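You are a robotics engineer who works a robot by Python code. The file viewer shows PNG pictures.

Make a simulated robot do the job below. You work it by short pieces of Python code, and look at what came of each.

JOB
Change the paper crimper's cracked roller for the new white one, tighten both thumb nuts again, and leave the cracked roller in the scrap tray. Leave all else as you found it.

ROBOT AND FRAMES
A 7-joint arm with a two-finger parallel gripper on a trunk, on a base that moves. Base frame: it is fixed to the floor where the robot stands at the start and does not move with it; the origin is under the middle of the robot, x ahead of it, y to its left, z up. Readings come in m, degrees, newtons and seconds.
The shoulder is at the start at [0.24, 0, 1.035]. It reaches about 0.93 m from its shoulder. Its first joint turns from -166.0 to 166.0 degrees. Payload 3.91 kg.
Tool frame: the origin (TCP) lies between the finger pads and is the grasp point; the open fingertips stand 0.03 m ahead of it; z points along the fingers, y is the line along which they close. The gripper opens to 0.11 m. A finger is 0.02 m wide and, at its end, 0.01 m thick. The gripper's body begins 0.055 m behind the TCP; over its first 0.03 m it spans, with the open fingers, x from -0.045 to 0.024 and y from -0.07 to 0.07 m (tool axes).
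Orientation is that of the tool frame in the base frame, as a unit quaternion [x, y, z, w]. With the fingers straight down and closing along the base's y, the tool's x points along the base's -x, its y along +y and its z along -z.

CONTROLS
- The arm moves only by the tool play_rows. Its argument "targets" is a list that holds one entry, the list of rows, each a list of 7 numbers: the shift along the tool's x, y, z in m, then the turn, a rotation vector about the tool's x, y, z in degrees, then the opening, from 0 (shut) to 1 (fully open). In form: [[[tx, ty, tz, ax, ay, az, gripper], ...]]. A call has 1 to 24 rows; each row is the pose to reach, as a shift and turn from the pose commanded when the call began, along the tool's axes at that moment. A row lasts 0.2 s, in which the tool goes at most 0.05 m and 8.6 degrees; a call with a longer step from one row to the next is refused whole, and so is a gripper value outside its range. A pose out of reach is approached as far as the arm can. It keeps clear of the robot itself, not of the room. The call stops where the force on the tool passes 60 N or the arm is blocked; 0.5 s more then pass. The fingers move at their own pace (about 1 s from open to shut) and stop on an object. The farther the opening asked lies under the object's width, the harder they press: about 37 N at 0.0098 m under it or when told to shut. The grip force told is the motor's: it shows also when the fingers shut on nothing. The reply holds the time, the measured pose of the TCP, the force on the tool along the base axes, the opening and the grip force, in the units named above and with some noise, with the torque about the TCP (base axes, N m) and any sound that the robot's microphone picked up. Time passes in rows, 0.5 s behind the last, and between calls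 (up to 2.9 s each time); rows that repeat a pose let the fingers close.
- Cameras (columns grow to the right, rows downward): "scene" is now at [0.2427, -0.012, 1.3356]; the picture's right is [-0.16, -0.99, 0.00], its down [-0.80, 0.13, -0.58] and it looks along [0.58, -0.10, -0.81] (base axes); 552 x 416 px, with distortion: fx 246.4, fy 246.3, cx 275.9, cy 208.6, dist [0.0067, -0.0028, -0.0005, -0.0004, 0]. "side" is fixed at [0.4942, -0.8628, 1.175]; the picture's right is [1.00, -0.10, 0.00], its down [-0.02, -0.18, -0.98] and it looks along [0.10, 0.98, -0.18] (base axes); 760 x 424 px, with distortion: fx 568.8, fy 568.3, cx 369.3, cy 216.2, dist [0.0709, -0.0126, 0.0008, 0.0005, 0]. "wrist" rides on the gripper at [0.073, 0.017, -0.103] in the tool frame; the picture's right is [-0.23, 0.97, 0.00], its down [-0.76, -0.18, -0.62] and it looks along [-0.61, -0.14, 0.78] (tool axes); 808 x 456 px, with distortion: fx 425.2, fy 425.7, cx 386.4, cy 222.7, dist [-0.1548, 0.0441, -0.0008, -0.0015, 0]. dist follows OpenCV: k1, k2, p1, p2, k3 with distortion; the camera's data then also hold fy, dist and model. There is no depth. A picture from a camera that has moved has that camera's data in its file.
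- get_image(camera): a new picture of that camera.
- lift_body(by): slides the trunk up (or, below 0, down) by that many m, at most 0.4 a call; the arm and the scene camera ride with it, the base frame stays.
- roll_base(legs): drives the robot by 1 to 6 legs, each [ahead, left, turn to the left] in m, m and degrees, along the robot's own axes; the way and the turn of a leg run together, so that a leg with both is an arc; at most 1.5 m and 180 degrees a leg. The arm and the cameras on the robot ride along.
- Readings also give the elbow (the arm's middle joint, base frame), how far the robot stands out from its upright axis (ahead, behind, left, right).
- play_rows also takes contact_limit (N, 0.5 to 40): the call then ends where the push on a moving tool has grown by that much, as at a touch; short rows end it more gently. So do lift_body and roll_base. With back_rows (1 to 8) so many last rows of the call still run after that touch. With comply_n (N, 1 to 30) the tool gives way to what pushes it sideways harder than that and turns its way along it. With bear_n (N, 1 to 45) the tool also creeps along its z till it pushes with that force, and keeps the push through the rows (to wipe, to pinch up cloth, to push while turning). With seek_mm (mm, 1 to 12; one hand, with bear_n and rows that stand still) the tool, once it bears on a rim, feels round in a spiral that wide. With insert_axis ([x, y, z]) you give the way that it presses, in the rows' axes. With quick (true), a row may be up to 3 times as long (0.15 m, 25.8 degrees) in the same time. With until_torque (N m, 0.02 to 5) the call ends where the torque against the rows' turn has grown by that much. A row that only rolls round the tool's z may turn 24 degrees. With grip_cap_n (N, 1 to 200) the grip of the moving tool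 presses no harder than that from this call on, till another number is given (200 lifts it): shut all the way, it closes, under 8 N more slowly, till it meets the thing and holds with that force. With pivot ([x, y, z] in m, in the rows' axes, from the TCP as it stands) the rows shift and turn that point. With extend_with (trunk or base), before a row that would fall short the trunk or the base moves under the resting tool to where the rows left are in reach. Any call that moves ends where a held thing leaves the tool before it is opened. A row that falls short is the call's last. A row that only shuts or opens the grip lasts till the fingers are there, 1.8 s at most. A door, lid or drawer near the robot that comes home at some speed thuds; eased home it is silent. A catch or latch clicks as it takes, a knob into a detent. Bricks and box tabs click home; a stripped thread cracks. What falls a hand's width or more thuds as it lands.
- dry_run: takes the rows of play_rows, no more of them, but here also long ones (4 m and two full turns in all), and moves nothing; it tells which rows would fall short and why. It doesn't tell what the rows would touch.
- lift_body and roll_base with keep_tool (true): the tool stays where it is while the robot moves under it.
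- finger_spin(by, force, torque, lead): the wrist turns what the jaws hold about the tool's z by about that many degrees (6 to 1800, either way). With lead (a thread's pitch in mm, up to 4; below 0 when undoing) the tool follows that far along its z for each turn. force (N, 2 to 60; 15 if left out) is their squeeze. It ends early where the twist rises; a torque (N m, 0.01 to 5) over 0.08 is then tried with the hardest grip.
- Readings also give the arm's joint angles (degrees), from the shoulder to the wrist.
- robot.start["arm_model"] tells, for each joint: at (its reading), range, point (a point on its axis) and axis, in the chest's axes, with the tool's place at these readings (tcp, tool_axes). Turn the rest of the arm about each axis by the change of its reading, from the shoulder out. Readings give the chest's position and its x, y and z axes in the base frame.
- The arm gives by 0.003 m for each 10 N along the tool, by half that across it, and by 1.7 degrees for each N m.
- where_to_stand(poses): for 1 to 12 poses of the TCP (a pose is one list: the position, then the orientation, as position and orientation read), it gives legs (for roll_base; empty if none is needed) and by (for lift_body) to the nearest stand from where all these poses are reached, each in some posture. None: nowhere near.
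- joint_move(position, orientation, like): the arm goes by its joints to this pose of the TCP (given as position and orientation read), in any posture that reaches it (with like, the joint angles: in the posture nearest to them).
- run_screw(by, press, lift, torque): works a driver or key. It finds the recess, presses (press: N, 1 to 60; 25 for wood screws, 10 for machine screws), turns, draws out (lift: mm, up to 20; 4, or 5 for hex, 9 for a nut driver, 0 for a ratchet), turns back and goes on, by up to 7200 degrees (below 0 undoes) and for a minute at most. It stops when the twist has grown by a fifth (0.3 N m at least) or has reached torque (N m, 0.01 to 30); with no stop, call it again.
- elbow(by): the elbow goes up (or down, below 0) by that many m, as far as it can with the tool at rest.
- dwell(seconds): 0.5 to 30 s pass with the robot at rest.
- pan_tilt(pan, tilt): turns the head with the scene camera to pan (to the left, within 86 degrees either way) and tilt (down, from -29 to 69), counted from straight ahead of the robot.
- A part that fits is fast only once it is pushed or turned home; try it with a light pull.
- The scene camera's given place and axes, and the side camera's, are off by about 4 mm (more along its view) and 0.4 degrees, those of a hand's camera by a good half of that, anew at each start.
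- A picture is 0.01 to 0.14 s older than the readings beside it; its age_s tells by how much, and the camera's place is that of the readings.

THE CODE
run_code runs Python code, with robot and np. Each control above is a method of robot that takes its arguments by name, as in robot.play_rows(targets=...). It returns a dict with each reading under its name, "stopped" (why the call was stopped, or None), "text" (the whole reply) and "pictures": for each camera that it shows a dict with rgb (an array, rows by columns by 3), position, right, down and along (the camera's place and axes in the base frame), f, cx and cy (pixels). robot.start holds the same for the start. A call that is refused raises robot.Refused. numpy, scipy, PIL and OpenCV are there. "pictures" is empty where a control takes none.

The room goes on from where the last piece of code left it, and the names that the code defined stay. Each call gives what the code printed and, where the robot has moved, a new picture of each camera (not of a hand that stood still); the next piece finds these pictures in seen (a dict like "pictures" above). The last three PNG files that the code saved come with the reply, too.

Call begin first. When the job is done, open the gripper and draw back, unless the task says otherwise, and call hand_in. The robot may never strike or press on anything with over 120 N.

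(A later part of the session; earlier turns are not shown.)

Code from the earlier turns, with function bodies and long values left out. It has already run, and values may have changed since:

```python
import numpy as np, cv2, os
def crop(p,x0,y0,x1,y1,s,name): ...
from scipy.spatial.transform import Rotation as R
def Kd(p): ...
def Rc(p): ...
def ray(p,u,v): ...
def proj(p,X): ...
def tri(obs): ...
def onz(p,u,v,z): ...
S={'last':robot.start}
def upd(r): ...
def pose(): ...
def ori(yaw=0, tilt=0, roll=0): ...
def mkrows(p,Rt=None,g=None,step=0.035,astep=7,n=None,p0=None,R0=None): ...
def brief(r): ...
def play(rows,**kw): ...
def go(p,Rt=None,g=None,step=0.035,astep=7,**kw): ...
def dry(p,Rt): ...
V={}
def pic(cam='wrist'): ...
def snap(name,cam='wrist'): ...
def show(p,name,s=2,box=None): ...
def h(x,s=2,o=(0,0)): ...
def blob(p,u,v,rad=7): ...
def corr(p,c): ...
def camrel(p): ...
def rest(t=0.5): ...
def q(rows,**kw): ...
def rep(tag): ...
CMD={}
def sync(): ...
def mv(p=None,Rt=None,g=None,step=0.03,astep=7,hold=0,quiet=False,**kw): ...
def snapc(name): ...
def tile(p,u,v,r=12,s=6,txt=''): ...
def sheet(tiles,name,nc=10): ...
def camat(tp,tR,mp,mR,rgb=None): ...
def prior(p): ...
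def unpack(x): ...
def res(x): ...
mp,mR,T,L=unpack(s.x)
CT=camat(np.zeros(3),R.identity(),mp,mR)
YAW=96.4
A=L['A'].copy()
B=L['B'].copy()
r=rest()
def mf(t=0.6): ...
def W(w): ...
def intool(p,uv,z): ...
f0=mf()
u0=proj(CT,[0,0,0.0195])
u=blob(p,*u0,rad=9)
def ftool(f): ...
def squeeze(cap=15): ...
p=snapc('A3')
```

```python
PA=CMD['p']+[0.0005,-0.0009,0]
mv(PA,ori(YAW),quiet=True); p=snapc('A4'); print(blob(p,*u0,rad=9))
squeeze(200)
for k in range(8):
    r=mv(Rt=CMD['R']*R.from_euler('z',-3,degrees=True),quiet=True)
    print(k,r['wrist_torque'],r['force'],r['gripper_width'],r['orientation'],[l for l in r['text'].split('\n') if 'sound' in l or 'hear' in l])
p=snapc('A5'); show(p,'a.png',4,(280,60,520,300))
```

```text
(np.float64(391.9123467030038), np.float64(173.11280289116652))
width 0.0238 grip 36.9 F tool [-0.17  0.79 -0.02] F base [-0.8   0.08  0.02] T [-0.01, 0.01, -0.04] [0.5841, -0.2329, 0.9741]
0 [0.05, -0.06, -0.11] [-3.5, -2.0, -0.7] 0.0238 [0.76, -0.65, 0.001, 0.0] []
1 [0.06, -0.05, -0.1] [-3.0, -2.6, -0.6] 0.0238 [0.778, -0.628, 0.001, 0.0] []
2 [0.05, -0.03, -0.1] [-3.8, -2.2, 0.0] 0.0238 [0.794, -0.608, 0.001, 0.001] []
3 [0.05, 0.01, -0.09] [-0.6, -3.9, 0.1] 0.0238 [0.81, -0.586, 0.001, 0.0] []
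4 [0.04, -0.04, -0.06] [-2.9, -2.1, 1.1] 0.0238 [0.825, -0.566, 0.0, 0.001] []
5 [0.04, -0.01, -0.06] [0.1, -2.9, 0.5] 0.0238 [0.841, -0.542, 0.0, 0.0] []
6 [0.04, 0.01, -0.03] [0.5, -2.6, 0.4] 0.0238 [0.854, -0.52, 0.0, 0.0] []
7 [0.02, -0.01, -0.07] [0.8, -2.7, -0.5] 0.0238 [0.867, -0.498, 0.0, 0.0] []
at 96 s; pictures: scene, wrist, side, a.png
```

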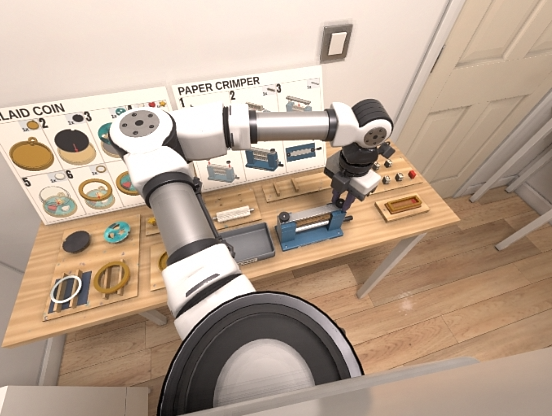

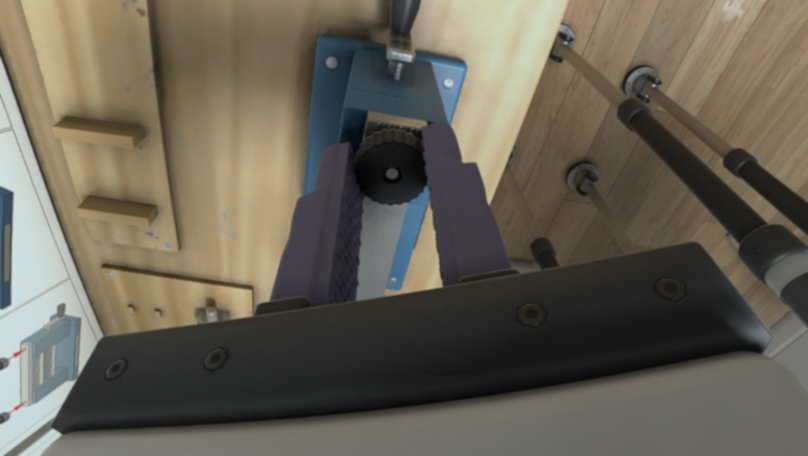

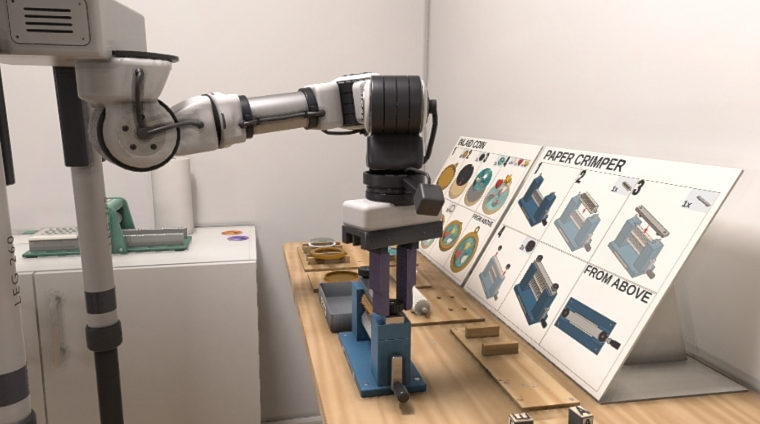

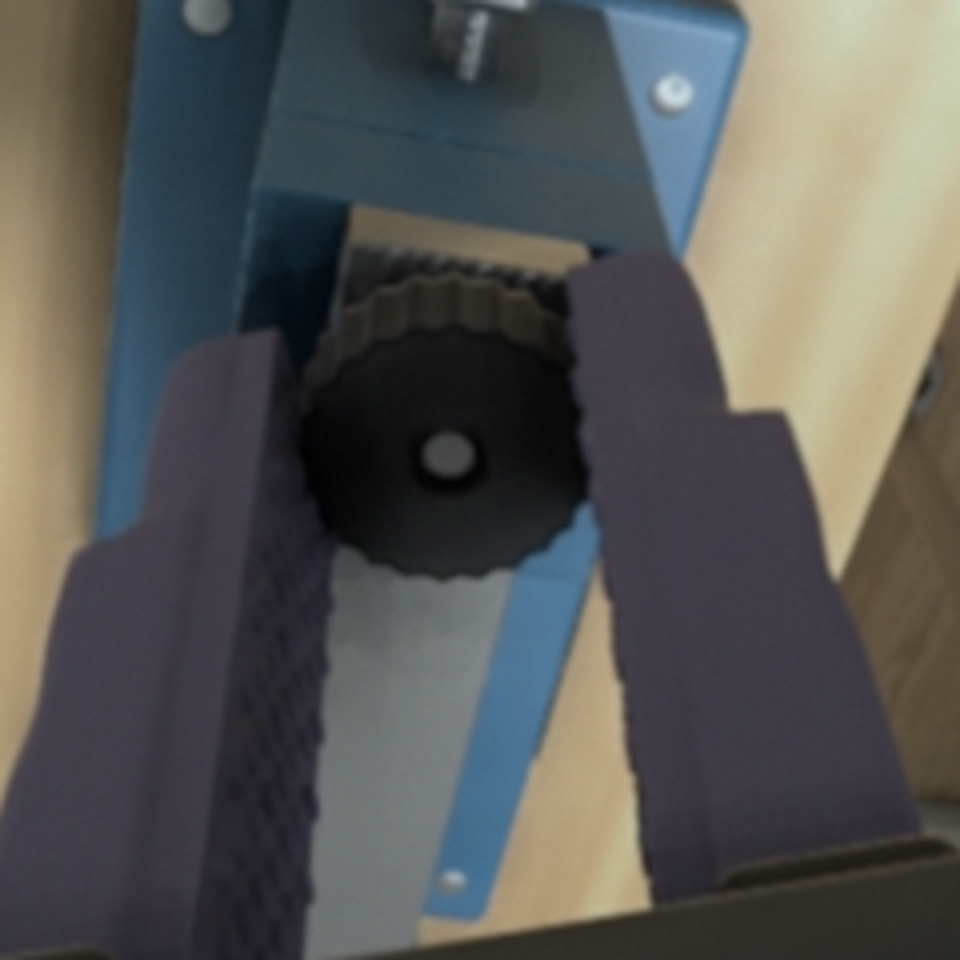

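```python
mv(g=W(0.034),hold=2,quiet=True)
mv(PA,ori(YAW),quiet=True)
snap('sA0','side')
r=upd(robot.finger_spin(by=-360,force=15,lead=-1.0)); print(r['text'])
rest(); p=snap('A6'); show(p,'a.png',4,(280,60,520,300))
show(snap('sA1','side'),'b.png',8,(350,250,440,350))
```

```text
clock: 132.0
position: [0.5843, -0.233, 0.9761]
orientation: [0.744, -0.668, 0.002, -0.001]
force: [-0.8, 0.0, -0.5]
mean force: [0.05, -0.17, -0.02]
wrist_torque: [0.03, 0.01, 0.0]
gripper_width: 0.039
grasp_force: 0.1
joint angles: [-26.8, 101.3, 90.1, 120.8, 80.5, 84.2, -9.8]
elbow: [0.5727, 0.1281, 1.2127]
trunk travel left (down, up): [-0.657, 0.026]
robot x, y, heading: [0.0017, -0.001, 0.1]
stands out: [0.652, 0.34, 0.34, 0.34]
chest position: [0.141, 0.0005, 1.1418]
chest axes: [[1.0, 0.0, 0.0], [0.0, 1.0, 0.0], [0.0, 0.0, 1.0]]
head pan, tilt: [-9.4, 54.2]
fingers rolled: -360.0
strokes: 4
at 133 s; pictures: scene, wrist, side, a.png, b.png
```

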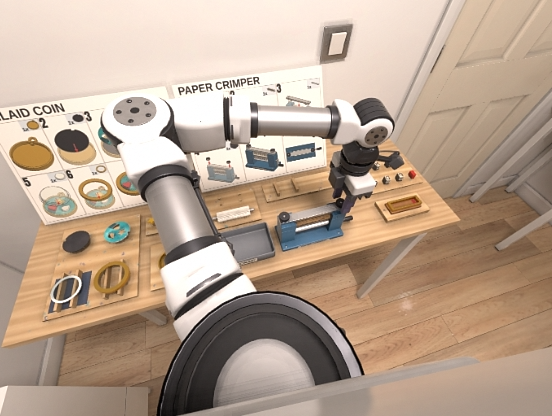

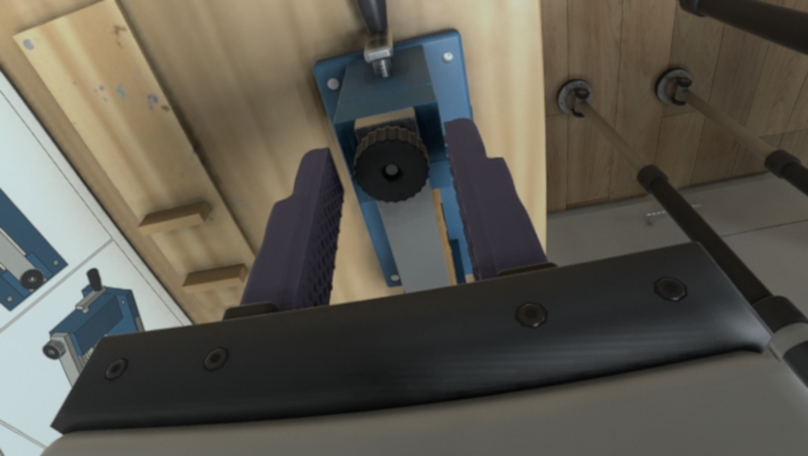

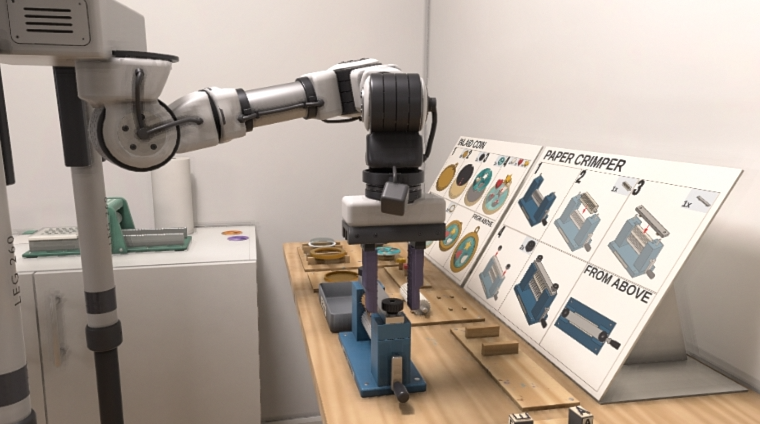

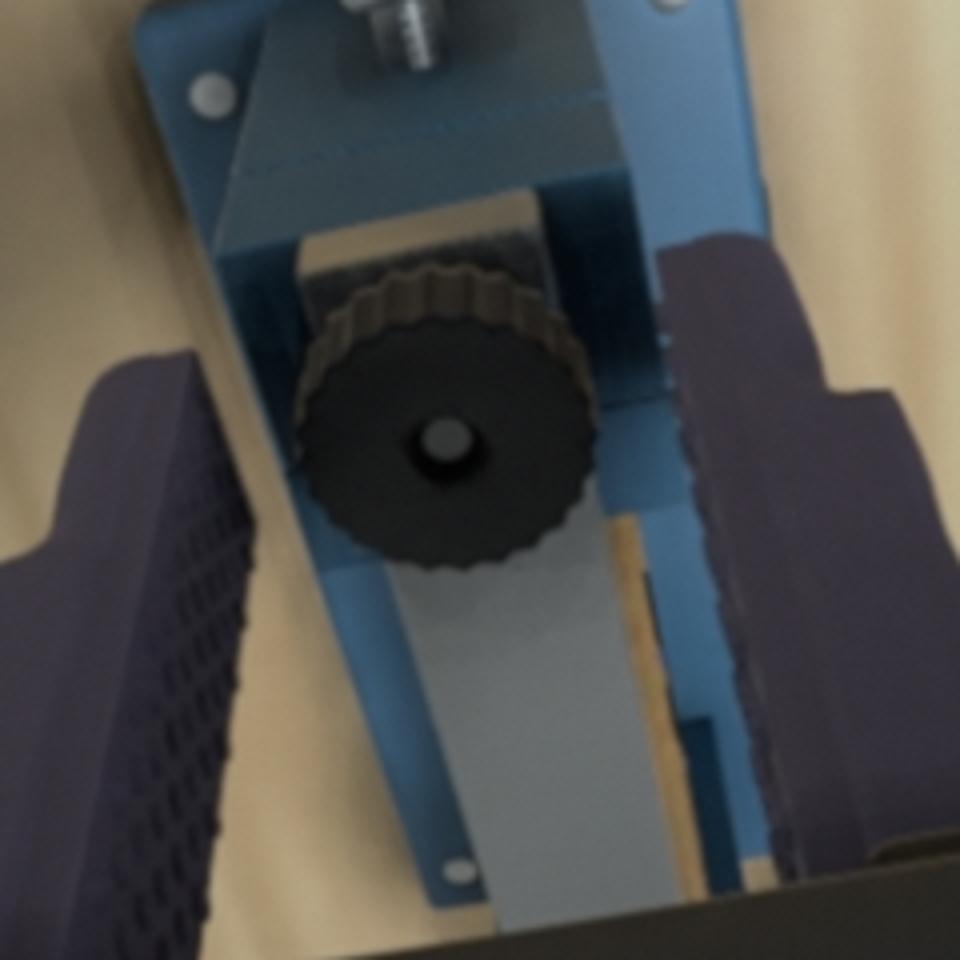

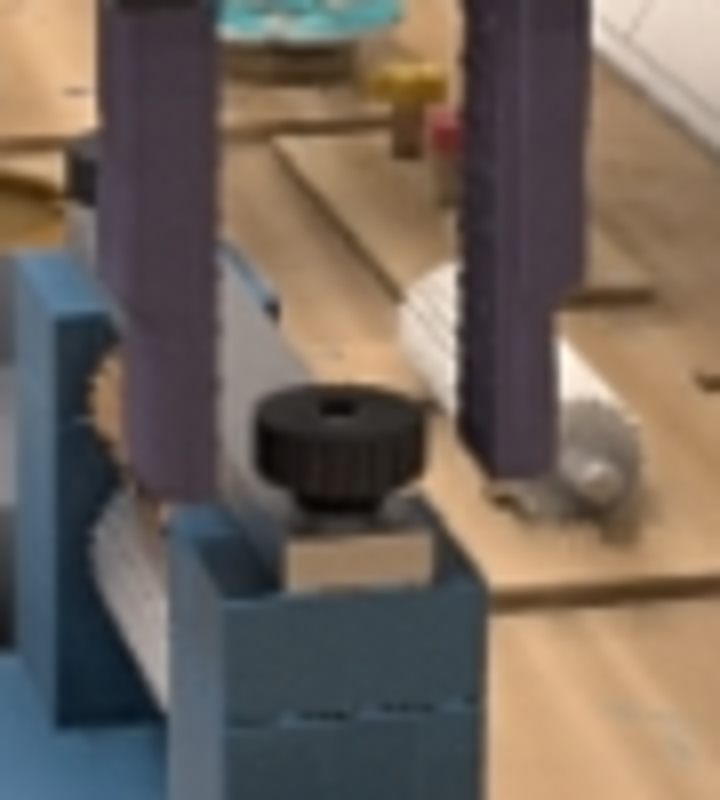

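```python
import time
def tail(r):
    brief(r)
def topedge(p,c0=388,c1=397,r0=275,r1=304):
    g=p['rgb'][r0:r1,c0:c1].astype(float).mean((1,2)); 
    i=np.argmax(g<95); return r0+i-1+(g[i-1]-95)/(g[i-1]-g[i])
t=time.time()
r=upd(robot.finger_spin(by=-720,force=15,lead=-1.0)); tail(r); print(time.time()-t)
rest(); p=snap('A7'); show(p,'a.png',4,(280,60,520,300))
show(snap('sA2','side'),'b.png',8,(350,250,440,350))
print([topedge(V[n],393,397,290) for n in('sA0','sA1','sA2')])
```

```text
191.3 | [0.5834, -0.2331, 0.9787] | [0.744, -0.668, 0.003, -0.004] | [-0.1, 0.2, -0.8] | [-0.01, -0.01, -0.01] | 0.039 | 0.0 | [-26.9, 104.9, 91.3, 121.1, 78.4, 81.4, -9.3] | stopped: None
   > mean force: [0.1, 0.02, 0.12]
   > fingers rolled: -720.0
   > strokes: 6
27.930418252944946
[np.float64(298.59461966604823), np.float64(297.7638655462185), np.float64(295.9989373007439)]
at 192 s; pictures: scene, wrist, side, a.png, b.png
```

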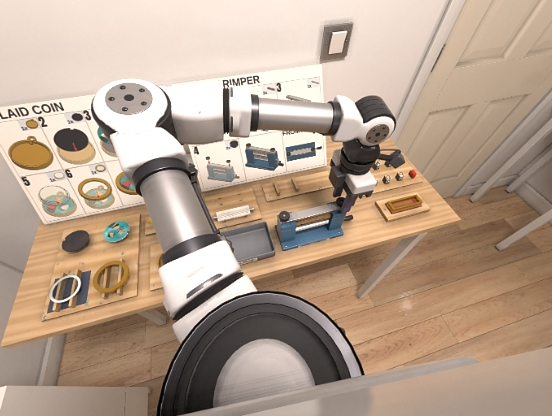

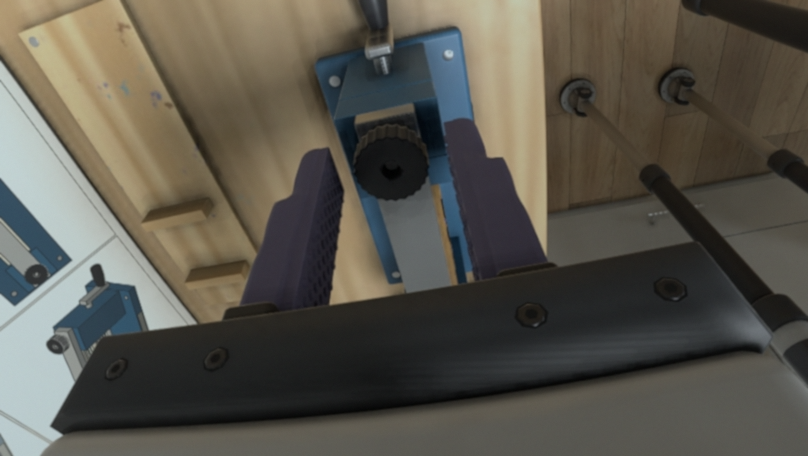

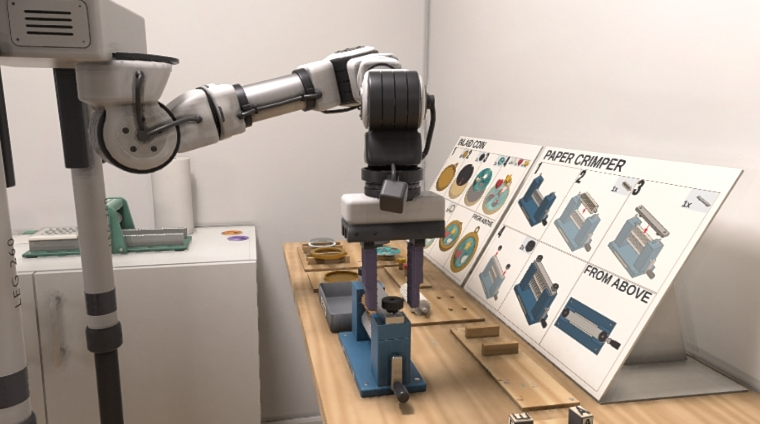

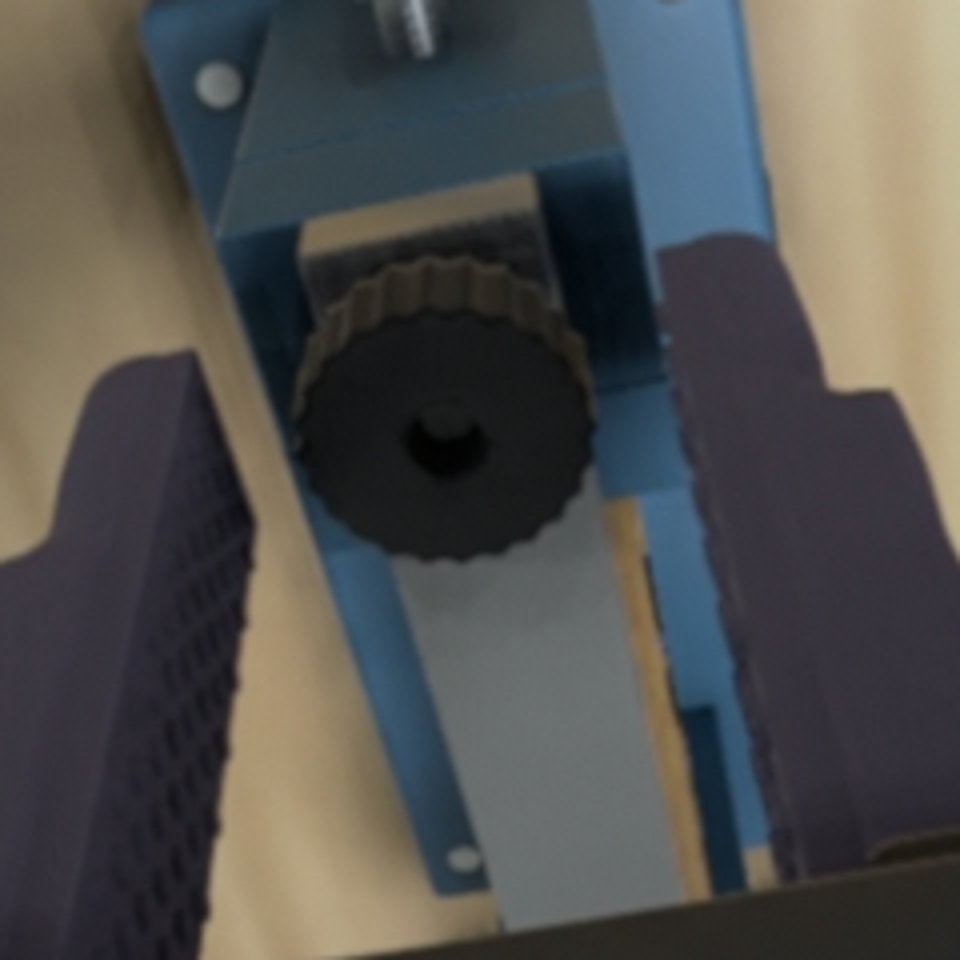

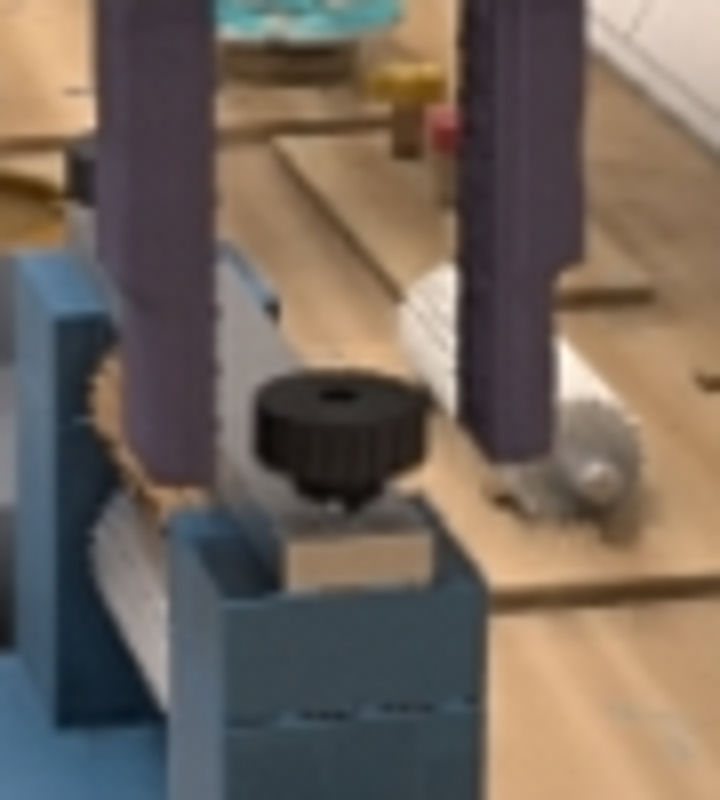

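```python
sync(); S['g']=W(0.039)
mv([0.5843,-0.2330,0.9765],ori(YAW),quiet=True)
r=upd(robot.finger_spin(by=-1080,force=15,lead=-1.0)); tail(r)
rest(); p=snap('A8'); show(p,'a.png',4,(280,60,520,300))
show(snap('sA3','side'),'b.png',8,(350,250,440,350))
print([topedge(V[n],393,397,285) for n in('sA0','sA1','sA2','sA3')])
```

```text
226.4 | [0.5834, -0.2311, 0.983] | [0.837, 0.547, -0.001, 0.001] | [0.8, -0.2, -0.5] | [0.01, 0.0, 0.04] | 0.025 | 13.7 | [-26.2, 116.9, 97.9, 120.7, 69.7, 70.2, -155.4] | stopped: it has come off its thread and is still held
   > fingers rolled: -510.0
   > strokes: 4
   > stopped: it has come off its thread and is still held
[np.float64(298.59461966604823), np.float64(297.7638655462185), np.float64(295.9989373007439), np.float64(290.3948562783661)]
at 227 s; pictures: scene, wrist, side, a.png, b.png
```

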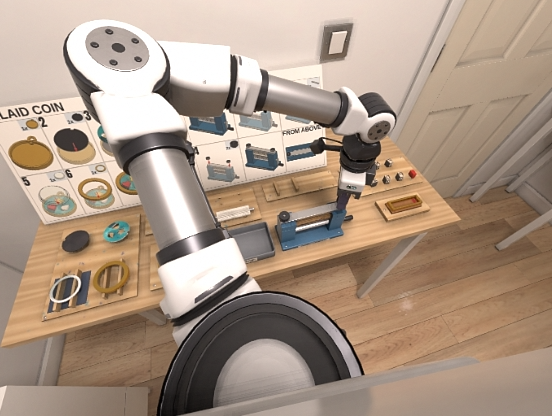

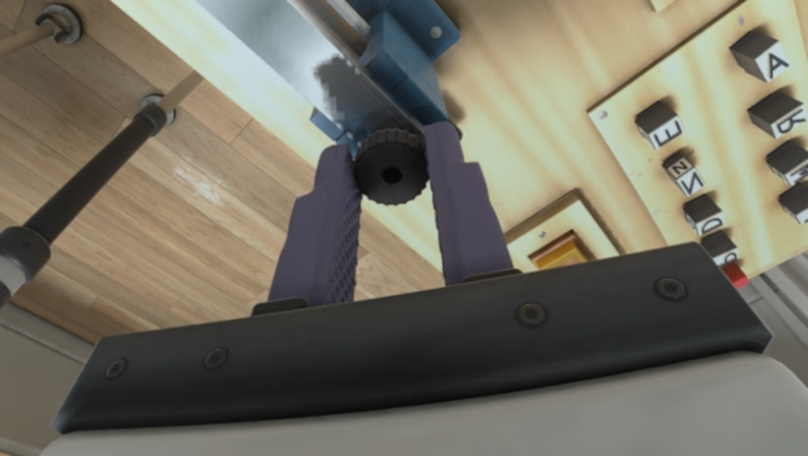

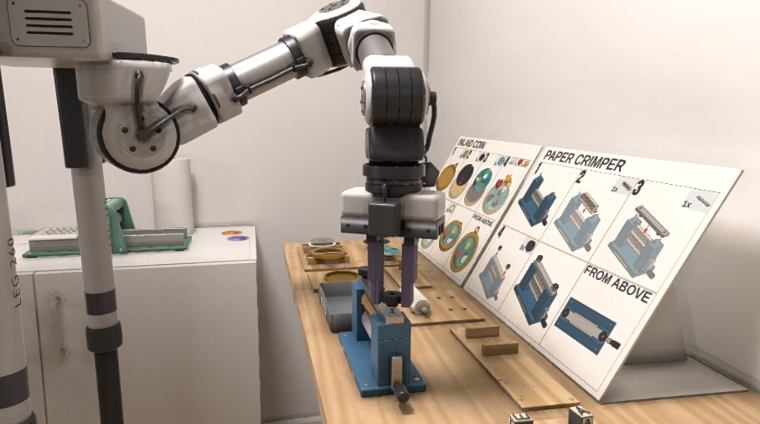

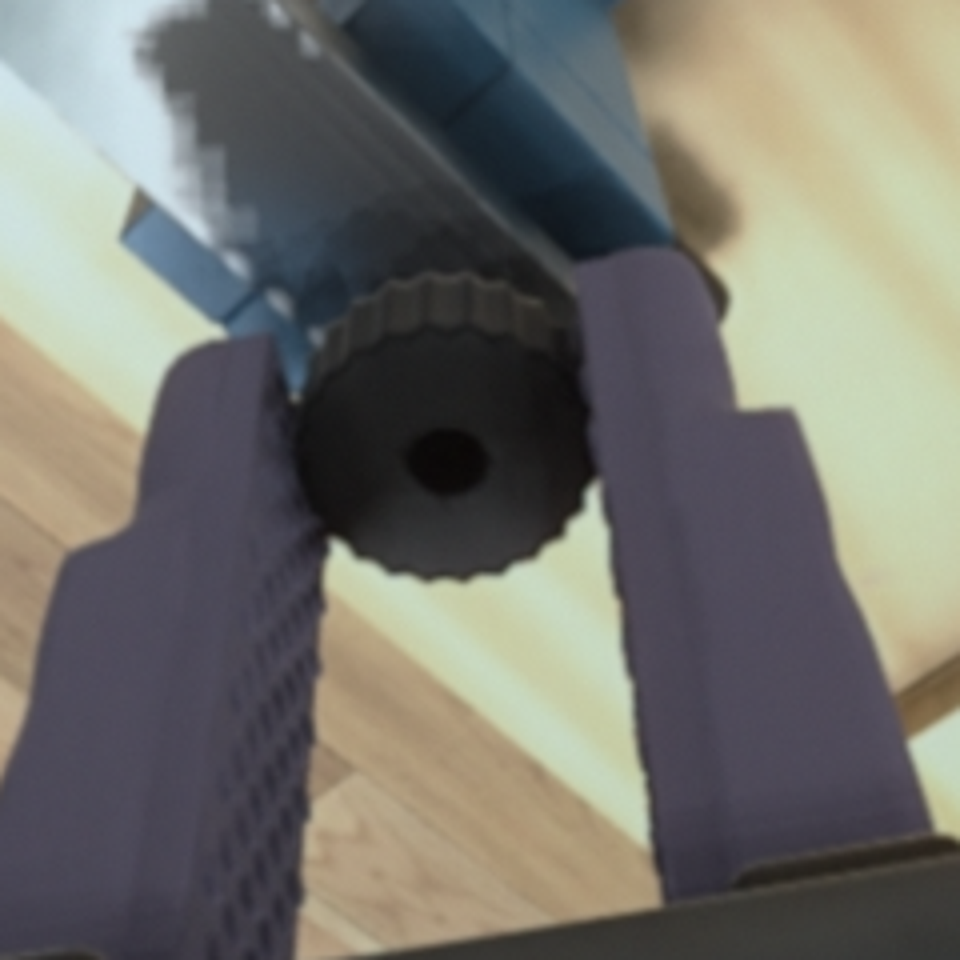

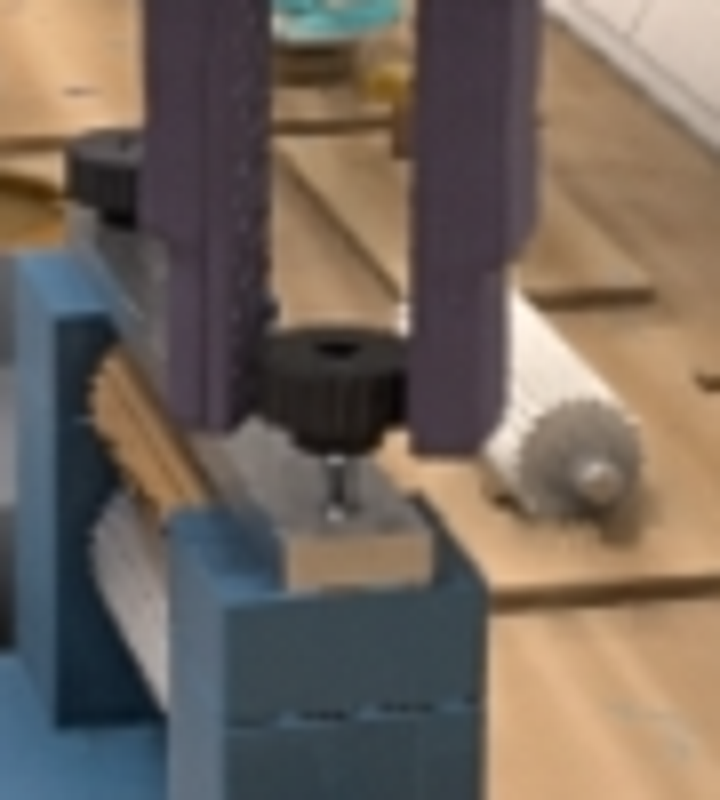

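```python
sync(); S['g']=0.0
mv(CMD['p']+[0,0,0.02],step=0.002,contact_limit=6,grip_cap_n=20)
mv([0.5843,-0.2330,1.01],ori(170),quiet=True)
mv([0.5843,-0.2330,1.01],ori(YAW))
p=snapc('A9'); show(p,'a.png',4,(280,20,520,260))
show(snap('sA4','side'),'b.png',8,(350,250,440,350))
# board geometry from earlier views
def cam(n): return camat(*T[n],mp,mR,V[n]['rgb'])
for uv in [(57,62),(140,19),(306,281)]: print(onz(cam('k90'),*uv,0.851))
print('rest1',tri([(cam('k135'),46,28),(cam('poster') if 'poster' in T else cam('b'),*h((885,573)))]))
show(V['k135'],'c.png',5,(0,0,240,240))
```

```text
229.8 | [0.5823, -0.2326, 1.0026] | [0.837, 0.548, -0.002, 0.001] | [0.7, -0.5, -0.4] | [-0.02, 0.01, 0.06] | 0.0253 | 19.5 | [-27.5, 111.3, 91.4, 120.4, 72.0, 78.1, -157.1] | stopped: None
   > joints allow a turn about the tool's z of: [330.0, -20.0]
   reading-cmd mm [-1.1 -1.5 -0.3] deg [-0.06  0.1   0.1 ]
235.0 | [0.5837, -0.234, 1.0088] | [0.747, -0.665, 0.0, 0.0] | [0.0, 0.0, -0.3] | [-0.01, 0.02, 0.0] | 0.0253 | 18.7 | [-26.5, 98.1, 83.2, 119.5, 79.5, 91.8, -10.3] | stopped: None
   > joints allow a turn about the tool's z of: [180.0, -170.0]
   reading-cmd mm [-0.6 -1.  -1.2] deg [-0.   -0.    0.25]
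[ 0.7893 -0.2852  0.851 ]
[ 0.7205 -0.2919  0.851 ]
[ 0.6973 -0.0613  0.851 ]
rest1 (array([ 0.7674, -0.1491,  0.8595]), [array([ 2.5, -0.7]), array([0.9, 1.1])])
at 235 s; pictures: scene, wrist, side, a.png, b.png, c.png
```

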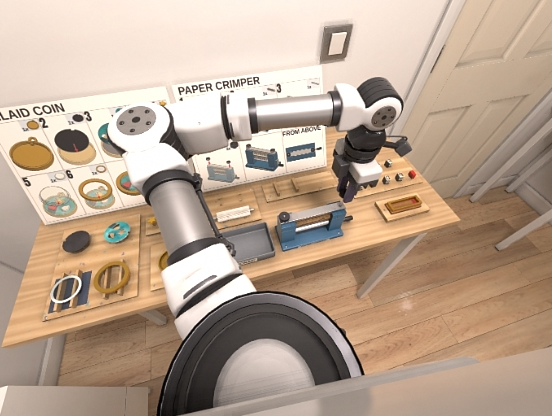

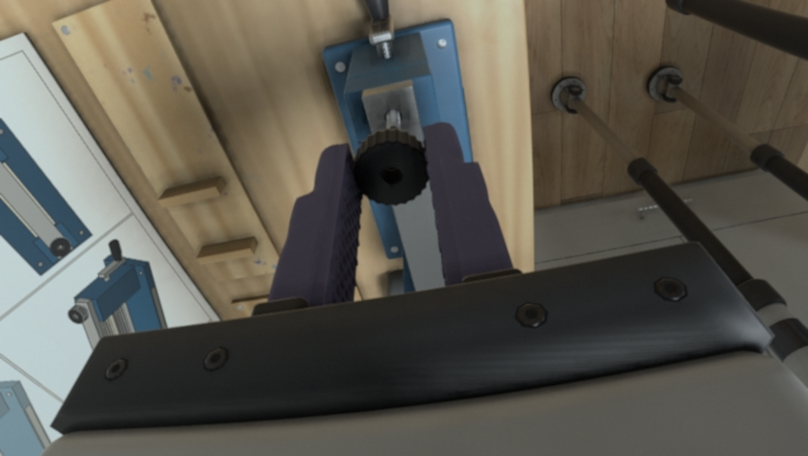

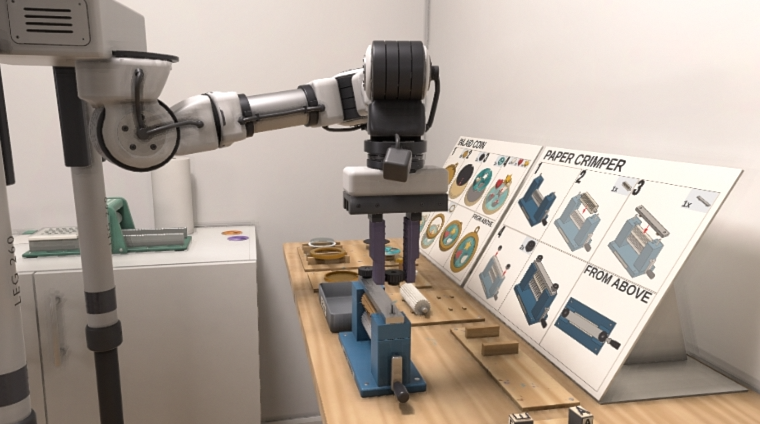

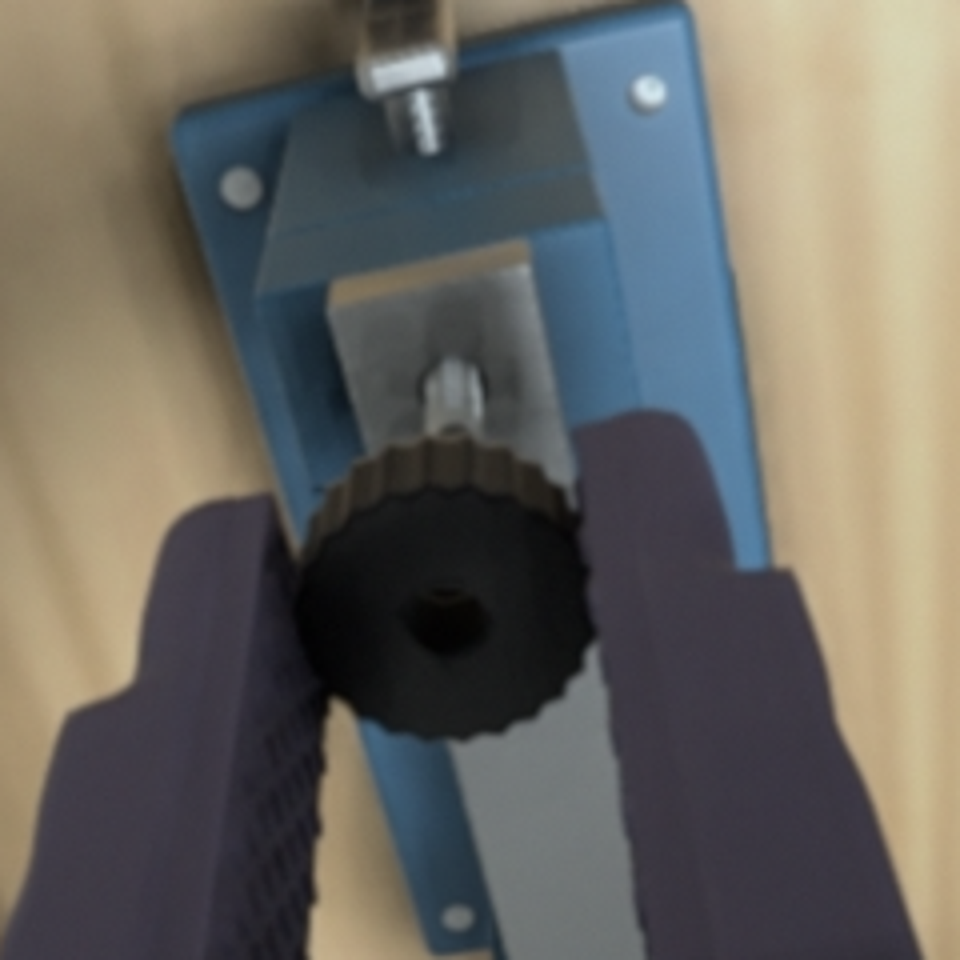

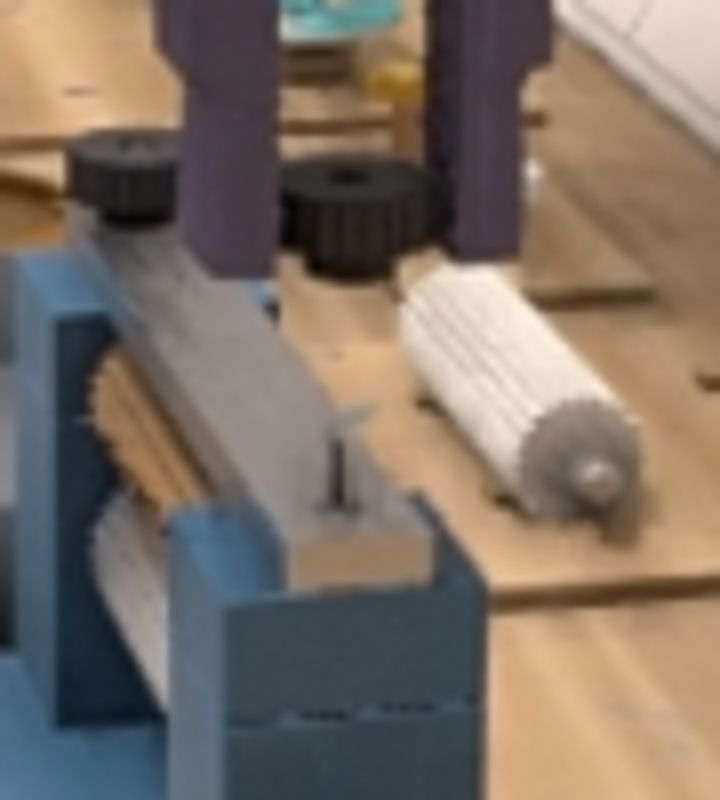

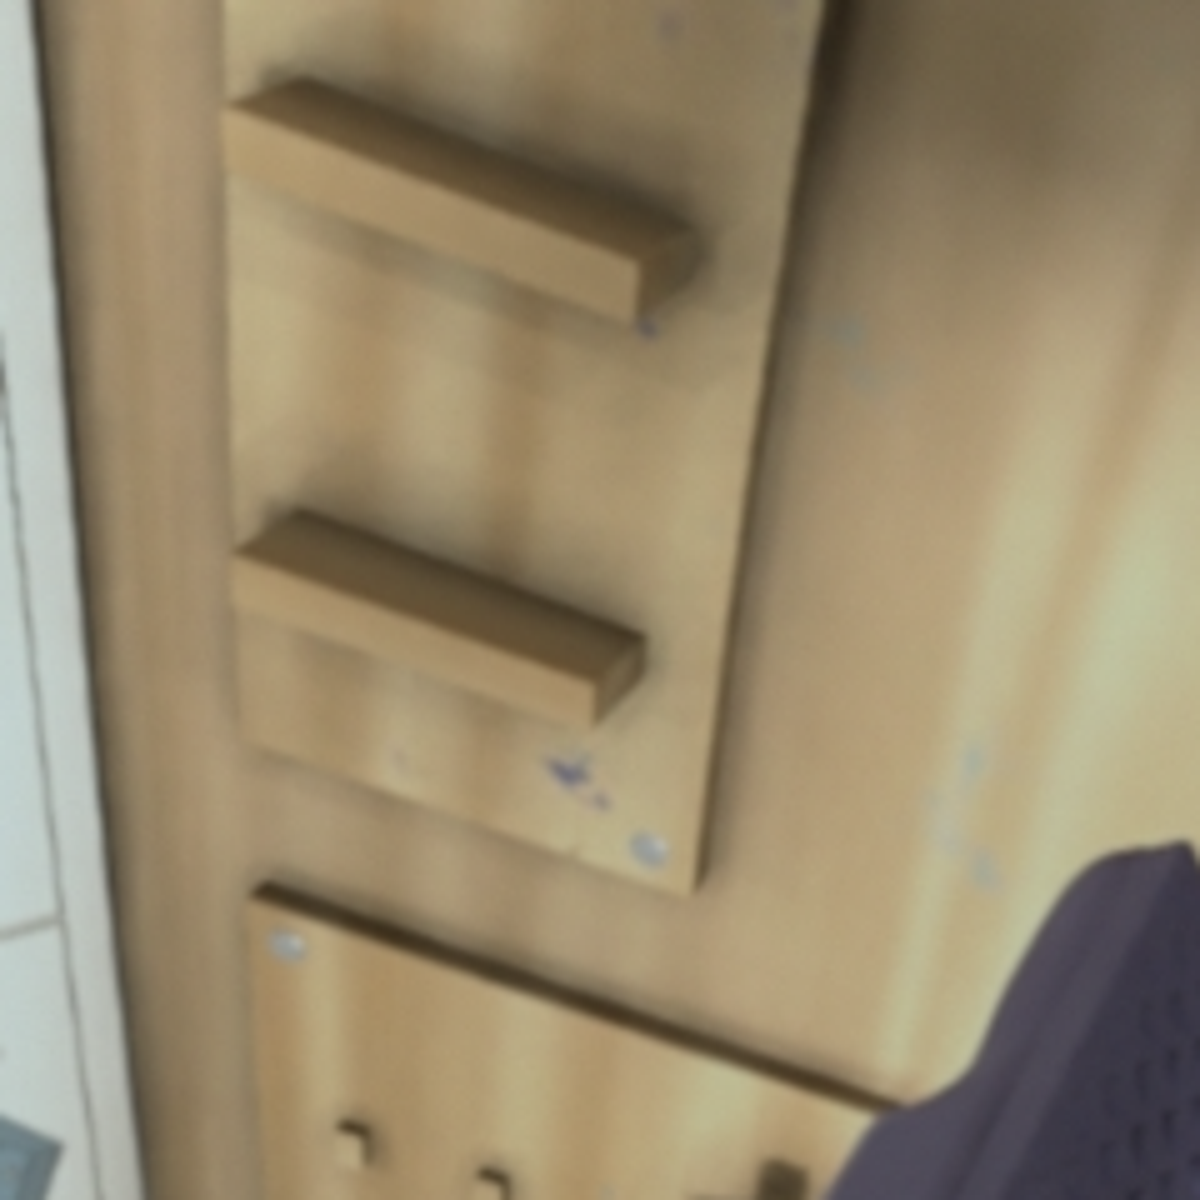

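```python
def cam(n):
    p=V[n]
    if n in T: return camat(*T[n],mp,mR,p['rgb'])
    return camat(*prior(p),mp,mR,p['rgb'])
sd=V['side']
print('poster foot',tri([(sd,600,400),(cam('poster'),*h((448,216))),(cam('d'),*h((78,93)))]))
print('poster top',tri([(sd,743.5,169),(cam('poster2'),273,246)]))
k=cam('k135')
for a,b in [((638,262),(778,463)),((228,105),(914,450)),((597,682),(708,392)),((237,552),(838,383))]:
    print(tri([(k,*h(a,5)),(sd,*h(b,4,(290,230)))]))
for a in [(228,105),(638,262),(637,320),(228,163),(237,552),(597,682),(595,724),(237,600)]: print(onz(k,*h(a,5),0.866))
# tray
e=cam('e')
for a in [(712,208),(985,118),(1057,478),(850,535)]: print('tray',onz(e,*h(a),0.877))
print(tri([(e,*h((850,535))),(cam('g'),*h((1003,378)))]))
```

```text
poster foot (array([ 0.8148, -0.2825,  0.8491]), [array([ 0.6, -0.7]), array([-0. , -1.4]), array([-0.8, -0.5])])
poster top (array([ 0.9648, -0.2658,  1.1091]), [array([ 0.2, -1.1]), array([-0.3, -1.3])])
(array([ 0.7175, -0.1605,  0.8641]), [array([1. , 0.6]), array([ 0.4, -0.1])])
(array([ 0.7657, -0.1555,  0.8651]), [array([1.2, 0.5]), array([ 0.4, -0.1])])
(array([ 0.7096, -0.1026,  0.8663]), [array([1.2, 0.6]), array([ 0.5, -0. ])])
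(array([ 0.7588, -0.0964,  0.8657]), [array([0.6, 0.2]), array([ 0.2, -0. ])])
[ 0.7658 -0.156   0.866 ]
[ 0.7174 -0.1616  0.866 ]
[ 0.7159 -0.1545  0.866 ]
[ 0.7651 -0.149   0.866 ]
[ 0.759  -0.0966  0.866 ]
[ 0.7105 -0.1024  0.866 ]
[ 0.7095 -0.0957  0.866 ]
[ 0.7584 -0.0892  0.866 ]
tray [ 0.6061 -0.0443  0.877 ]
tray [ 0.5179 -0.0543  0.877 ]
tray [0.5011 0.0967 0.877 ]
tray [0.5887 0.1082 0.877 ]
(array([0.589 , 0.114 , 0.8717]), [array([0.4, 0.4]), array([-0.6, -0.5])])
at 235 s; pictures: none, as the robot has not moved
```

```python
N1=np.array([0.745,-0.268])
mv([*N1,1.0],quiet=True)
mv([*N1,0.90],quiet=True); rest()
r=mv([*N1,0.878],step=0.001,contact_limit=2.0); print(mf())
p=snap('N1a'); show(p,'a.png',4,(280,60,520,300))
show(snap('s','side'),'b.png',6,(460,310,600,424))
```

```text
243.2 | [0.7463, -0.2679, 0.8829] | [0.747, -0.665, -0.001, 0.001] | [-0.7, 0.4, -0.3] | [-0.01, 0.01, -0.02] | 0.0253 | 20.1 | [-15.1, 88.4, 95.7, 86.1, 91.1, 84.2, 12.2] | stopped: stopped in row 20: the force on the tool changed by as much as was asked; the commanded pose now lies on the row's line, as far along as the tool got
   > joints allow a turn about the tool's z of: [160.0, -180.0]
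   > stopped in row 20: the force on the tool changed by as much as was asked; the commanded pose now lies on the row's line, as far along as the tool got
   reading-cmd mm [0. 0. 0.] deg [0. 0. 0.]
[ 0.07 -0.13 -0.01]
at 244 s; pictures: scene, wrist, side, a.png, b.png
```

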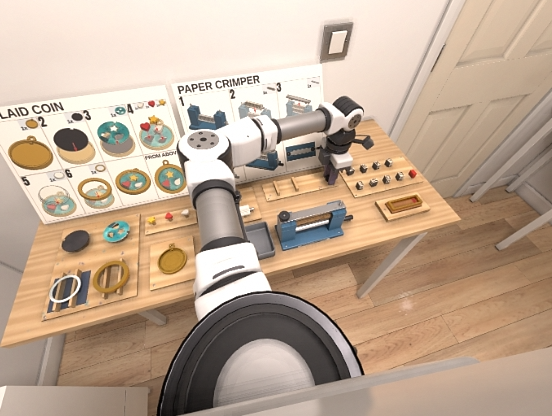

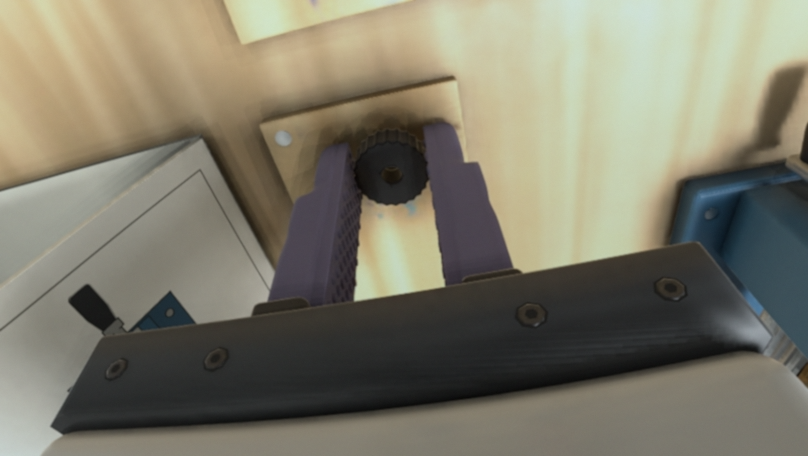

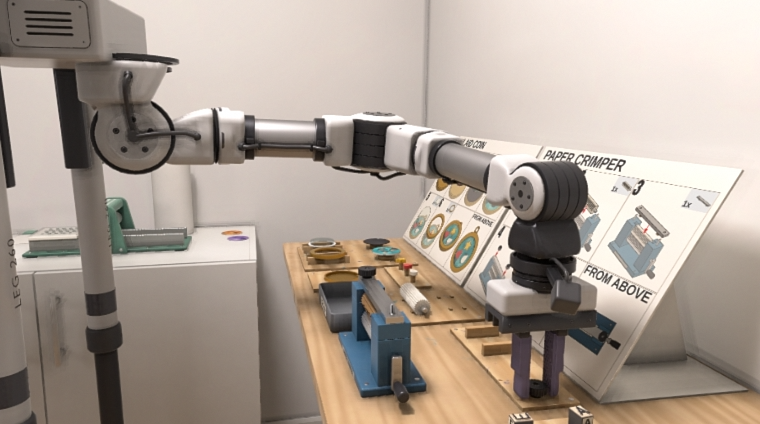

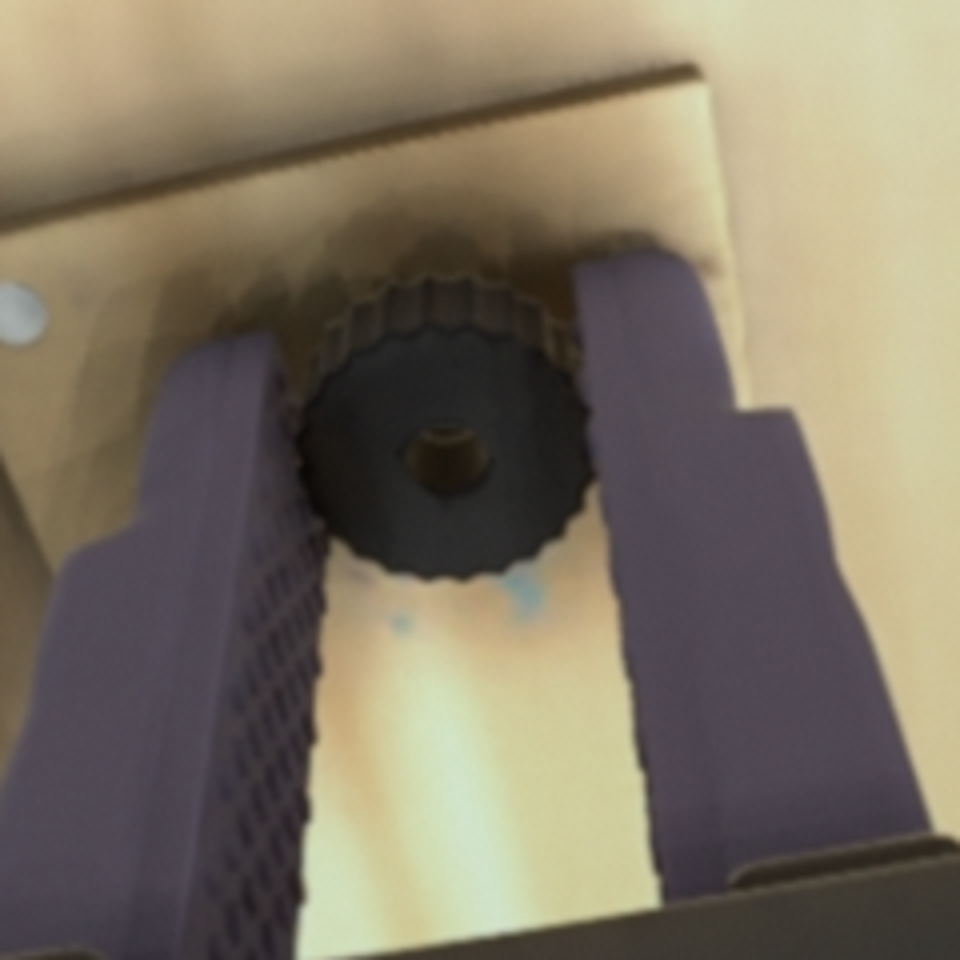

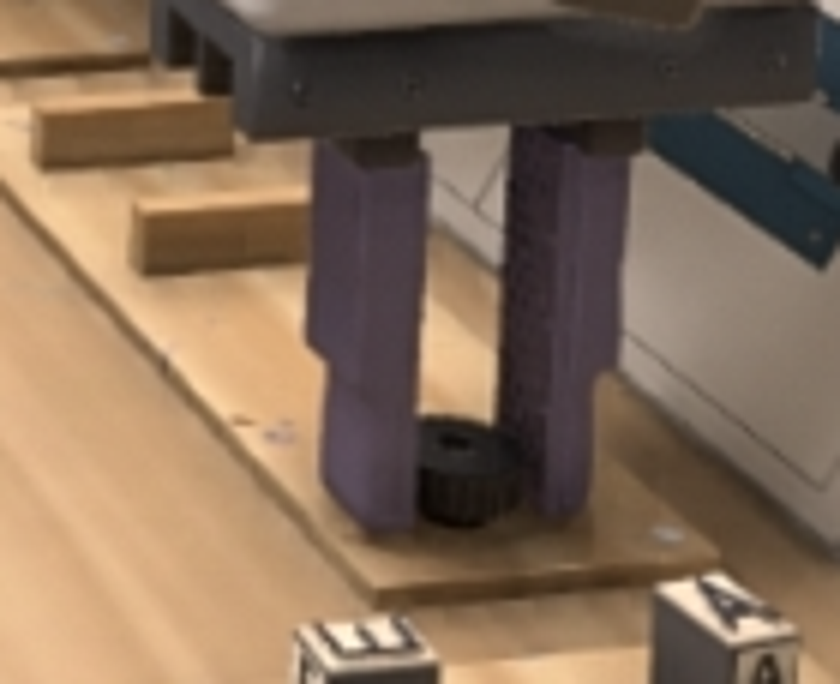

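```python
N1z=CMD['p'][2]
mv(g=W(0.04),hold=3,quiet=True); p=snapc('N1b'); show(p,'a.png',4,(280,60,520,300))
mv([*N1,0.92],step=0.01,quiet=True); mv([*N1,1.01],quiet=True)
PB=np.array([B[0]+0.0002,B[1]-0.0007,0.9725])
mv([PB[0],PB[1],1.01],ori(YAW),quiet=True)
mv([PB[0],PB[1],0.992],quiet=True)
p=snapc('B0'); u=blob(p,*proj(CT,[0,0,0.039]),rad=9); print(u,intool(p,u,0.039)*1000); brief(S['last'])
show(p,'b.png',4,(280,20,520,260))
```

```text
(np.float64(386.6026591566565), np.float64(146.29946165488437)) [ 0.1819 -1.1902 39.    ]
251.3 | [0.5662, -0.0851, 0.9932] | [0.744, -0.668, 0.001, 0.0] | [0.6, 0.0, 0.2] | [0.0, -0.01, 0.01] | 0.0398 | 0.0 | [-53.4, 96.4, 81.0, 134.6, 79.2, 91.8, 2.1] | stopped: None
   > mean force: [0.24, -0.14, -0.1]
at 251 s; pictures: scene, wrist, side, a.png, b.png
```

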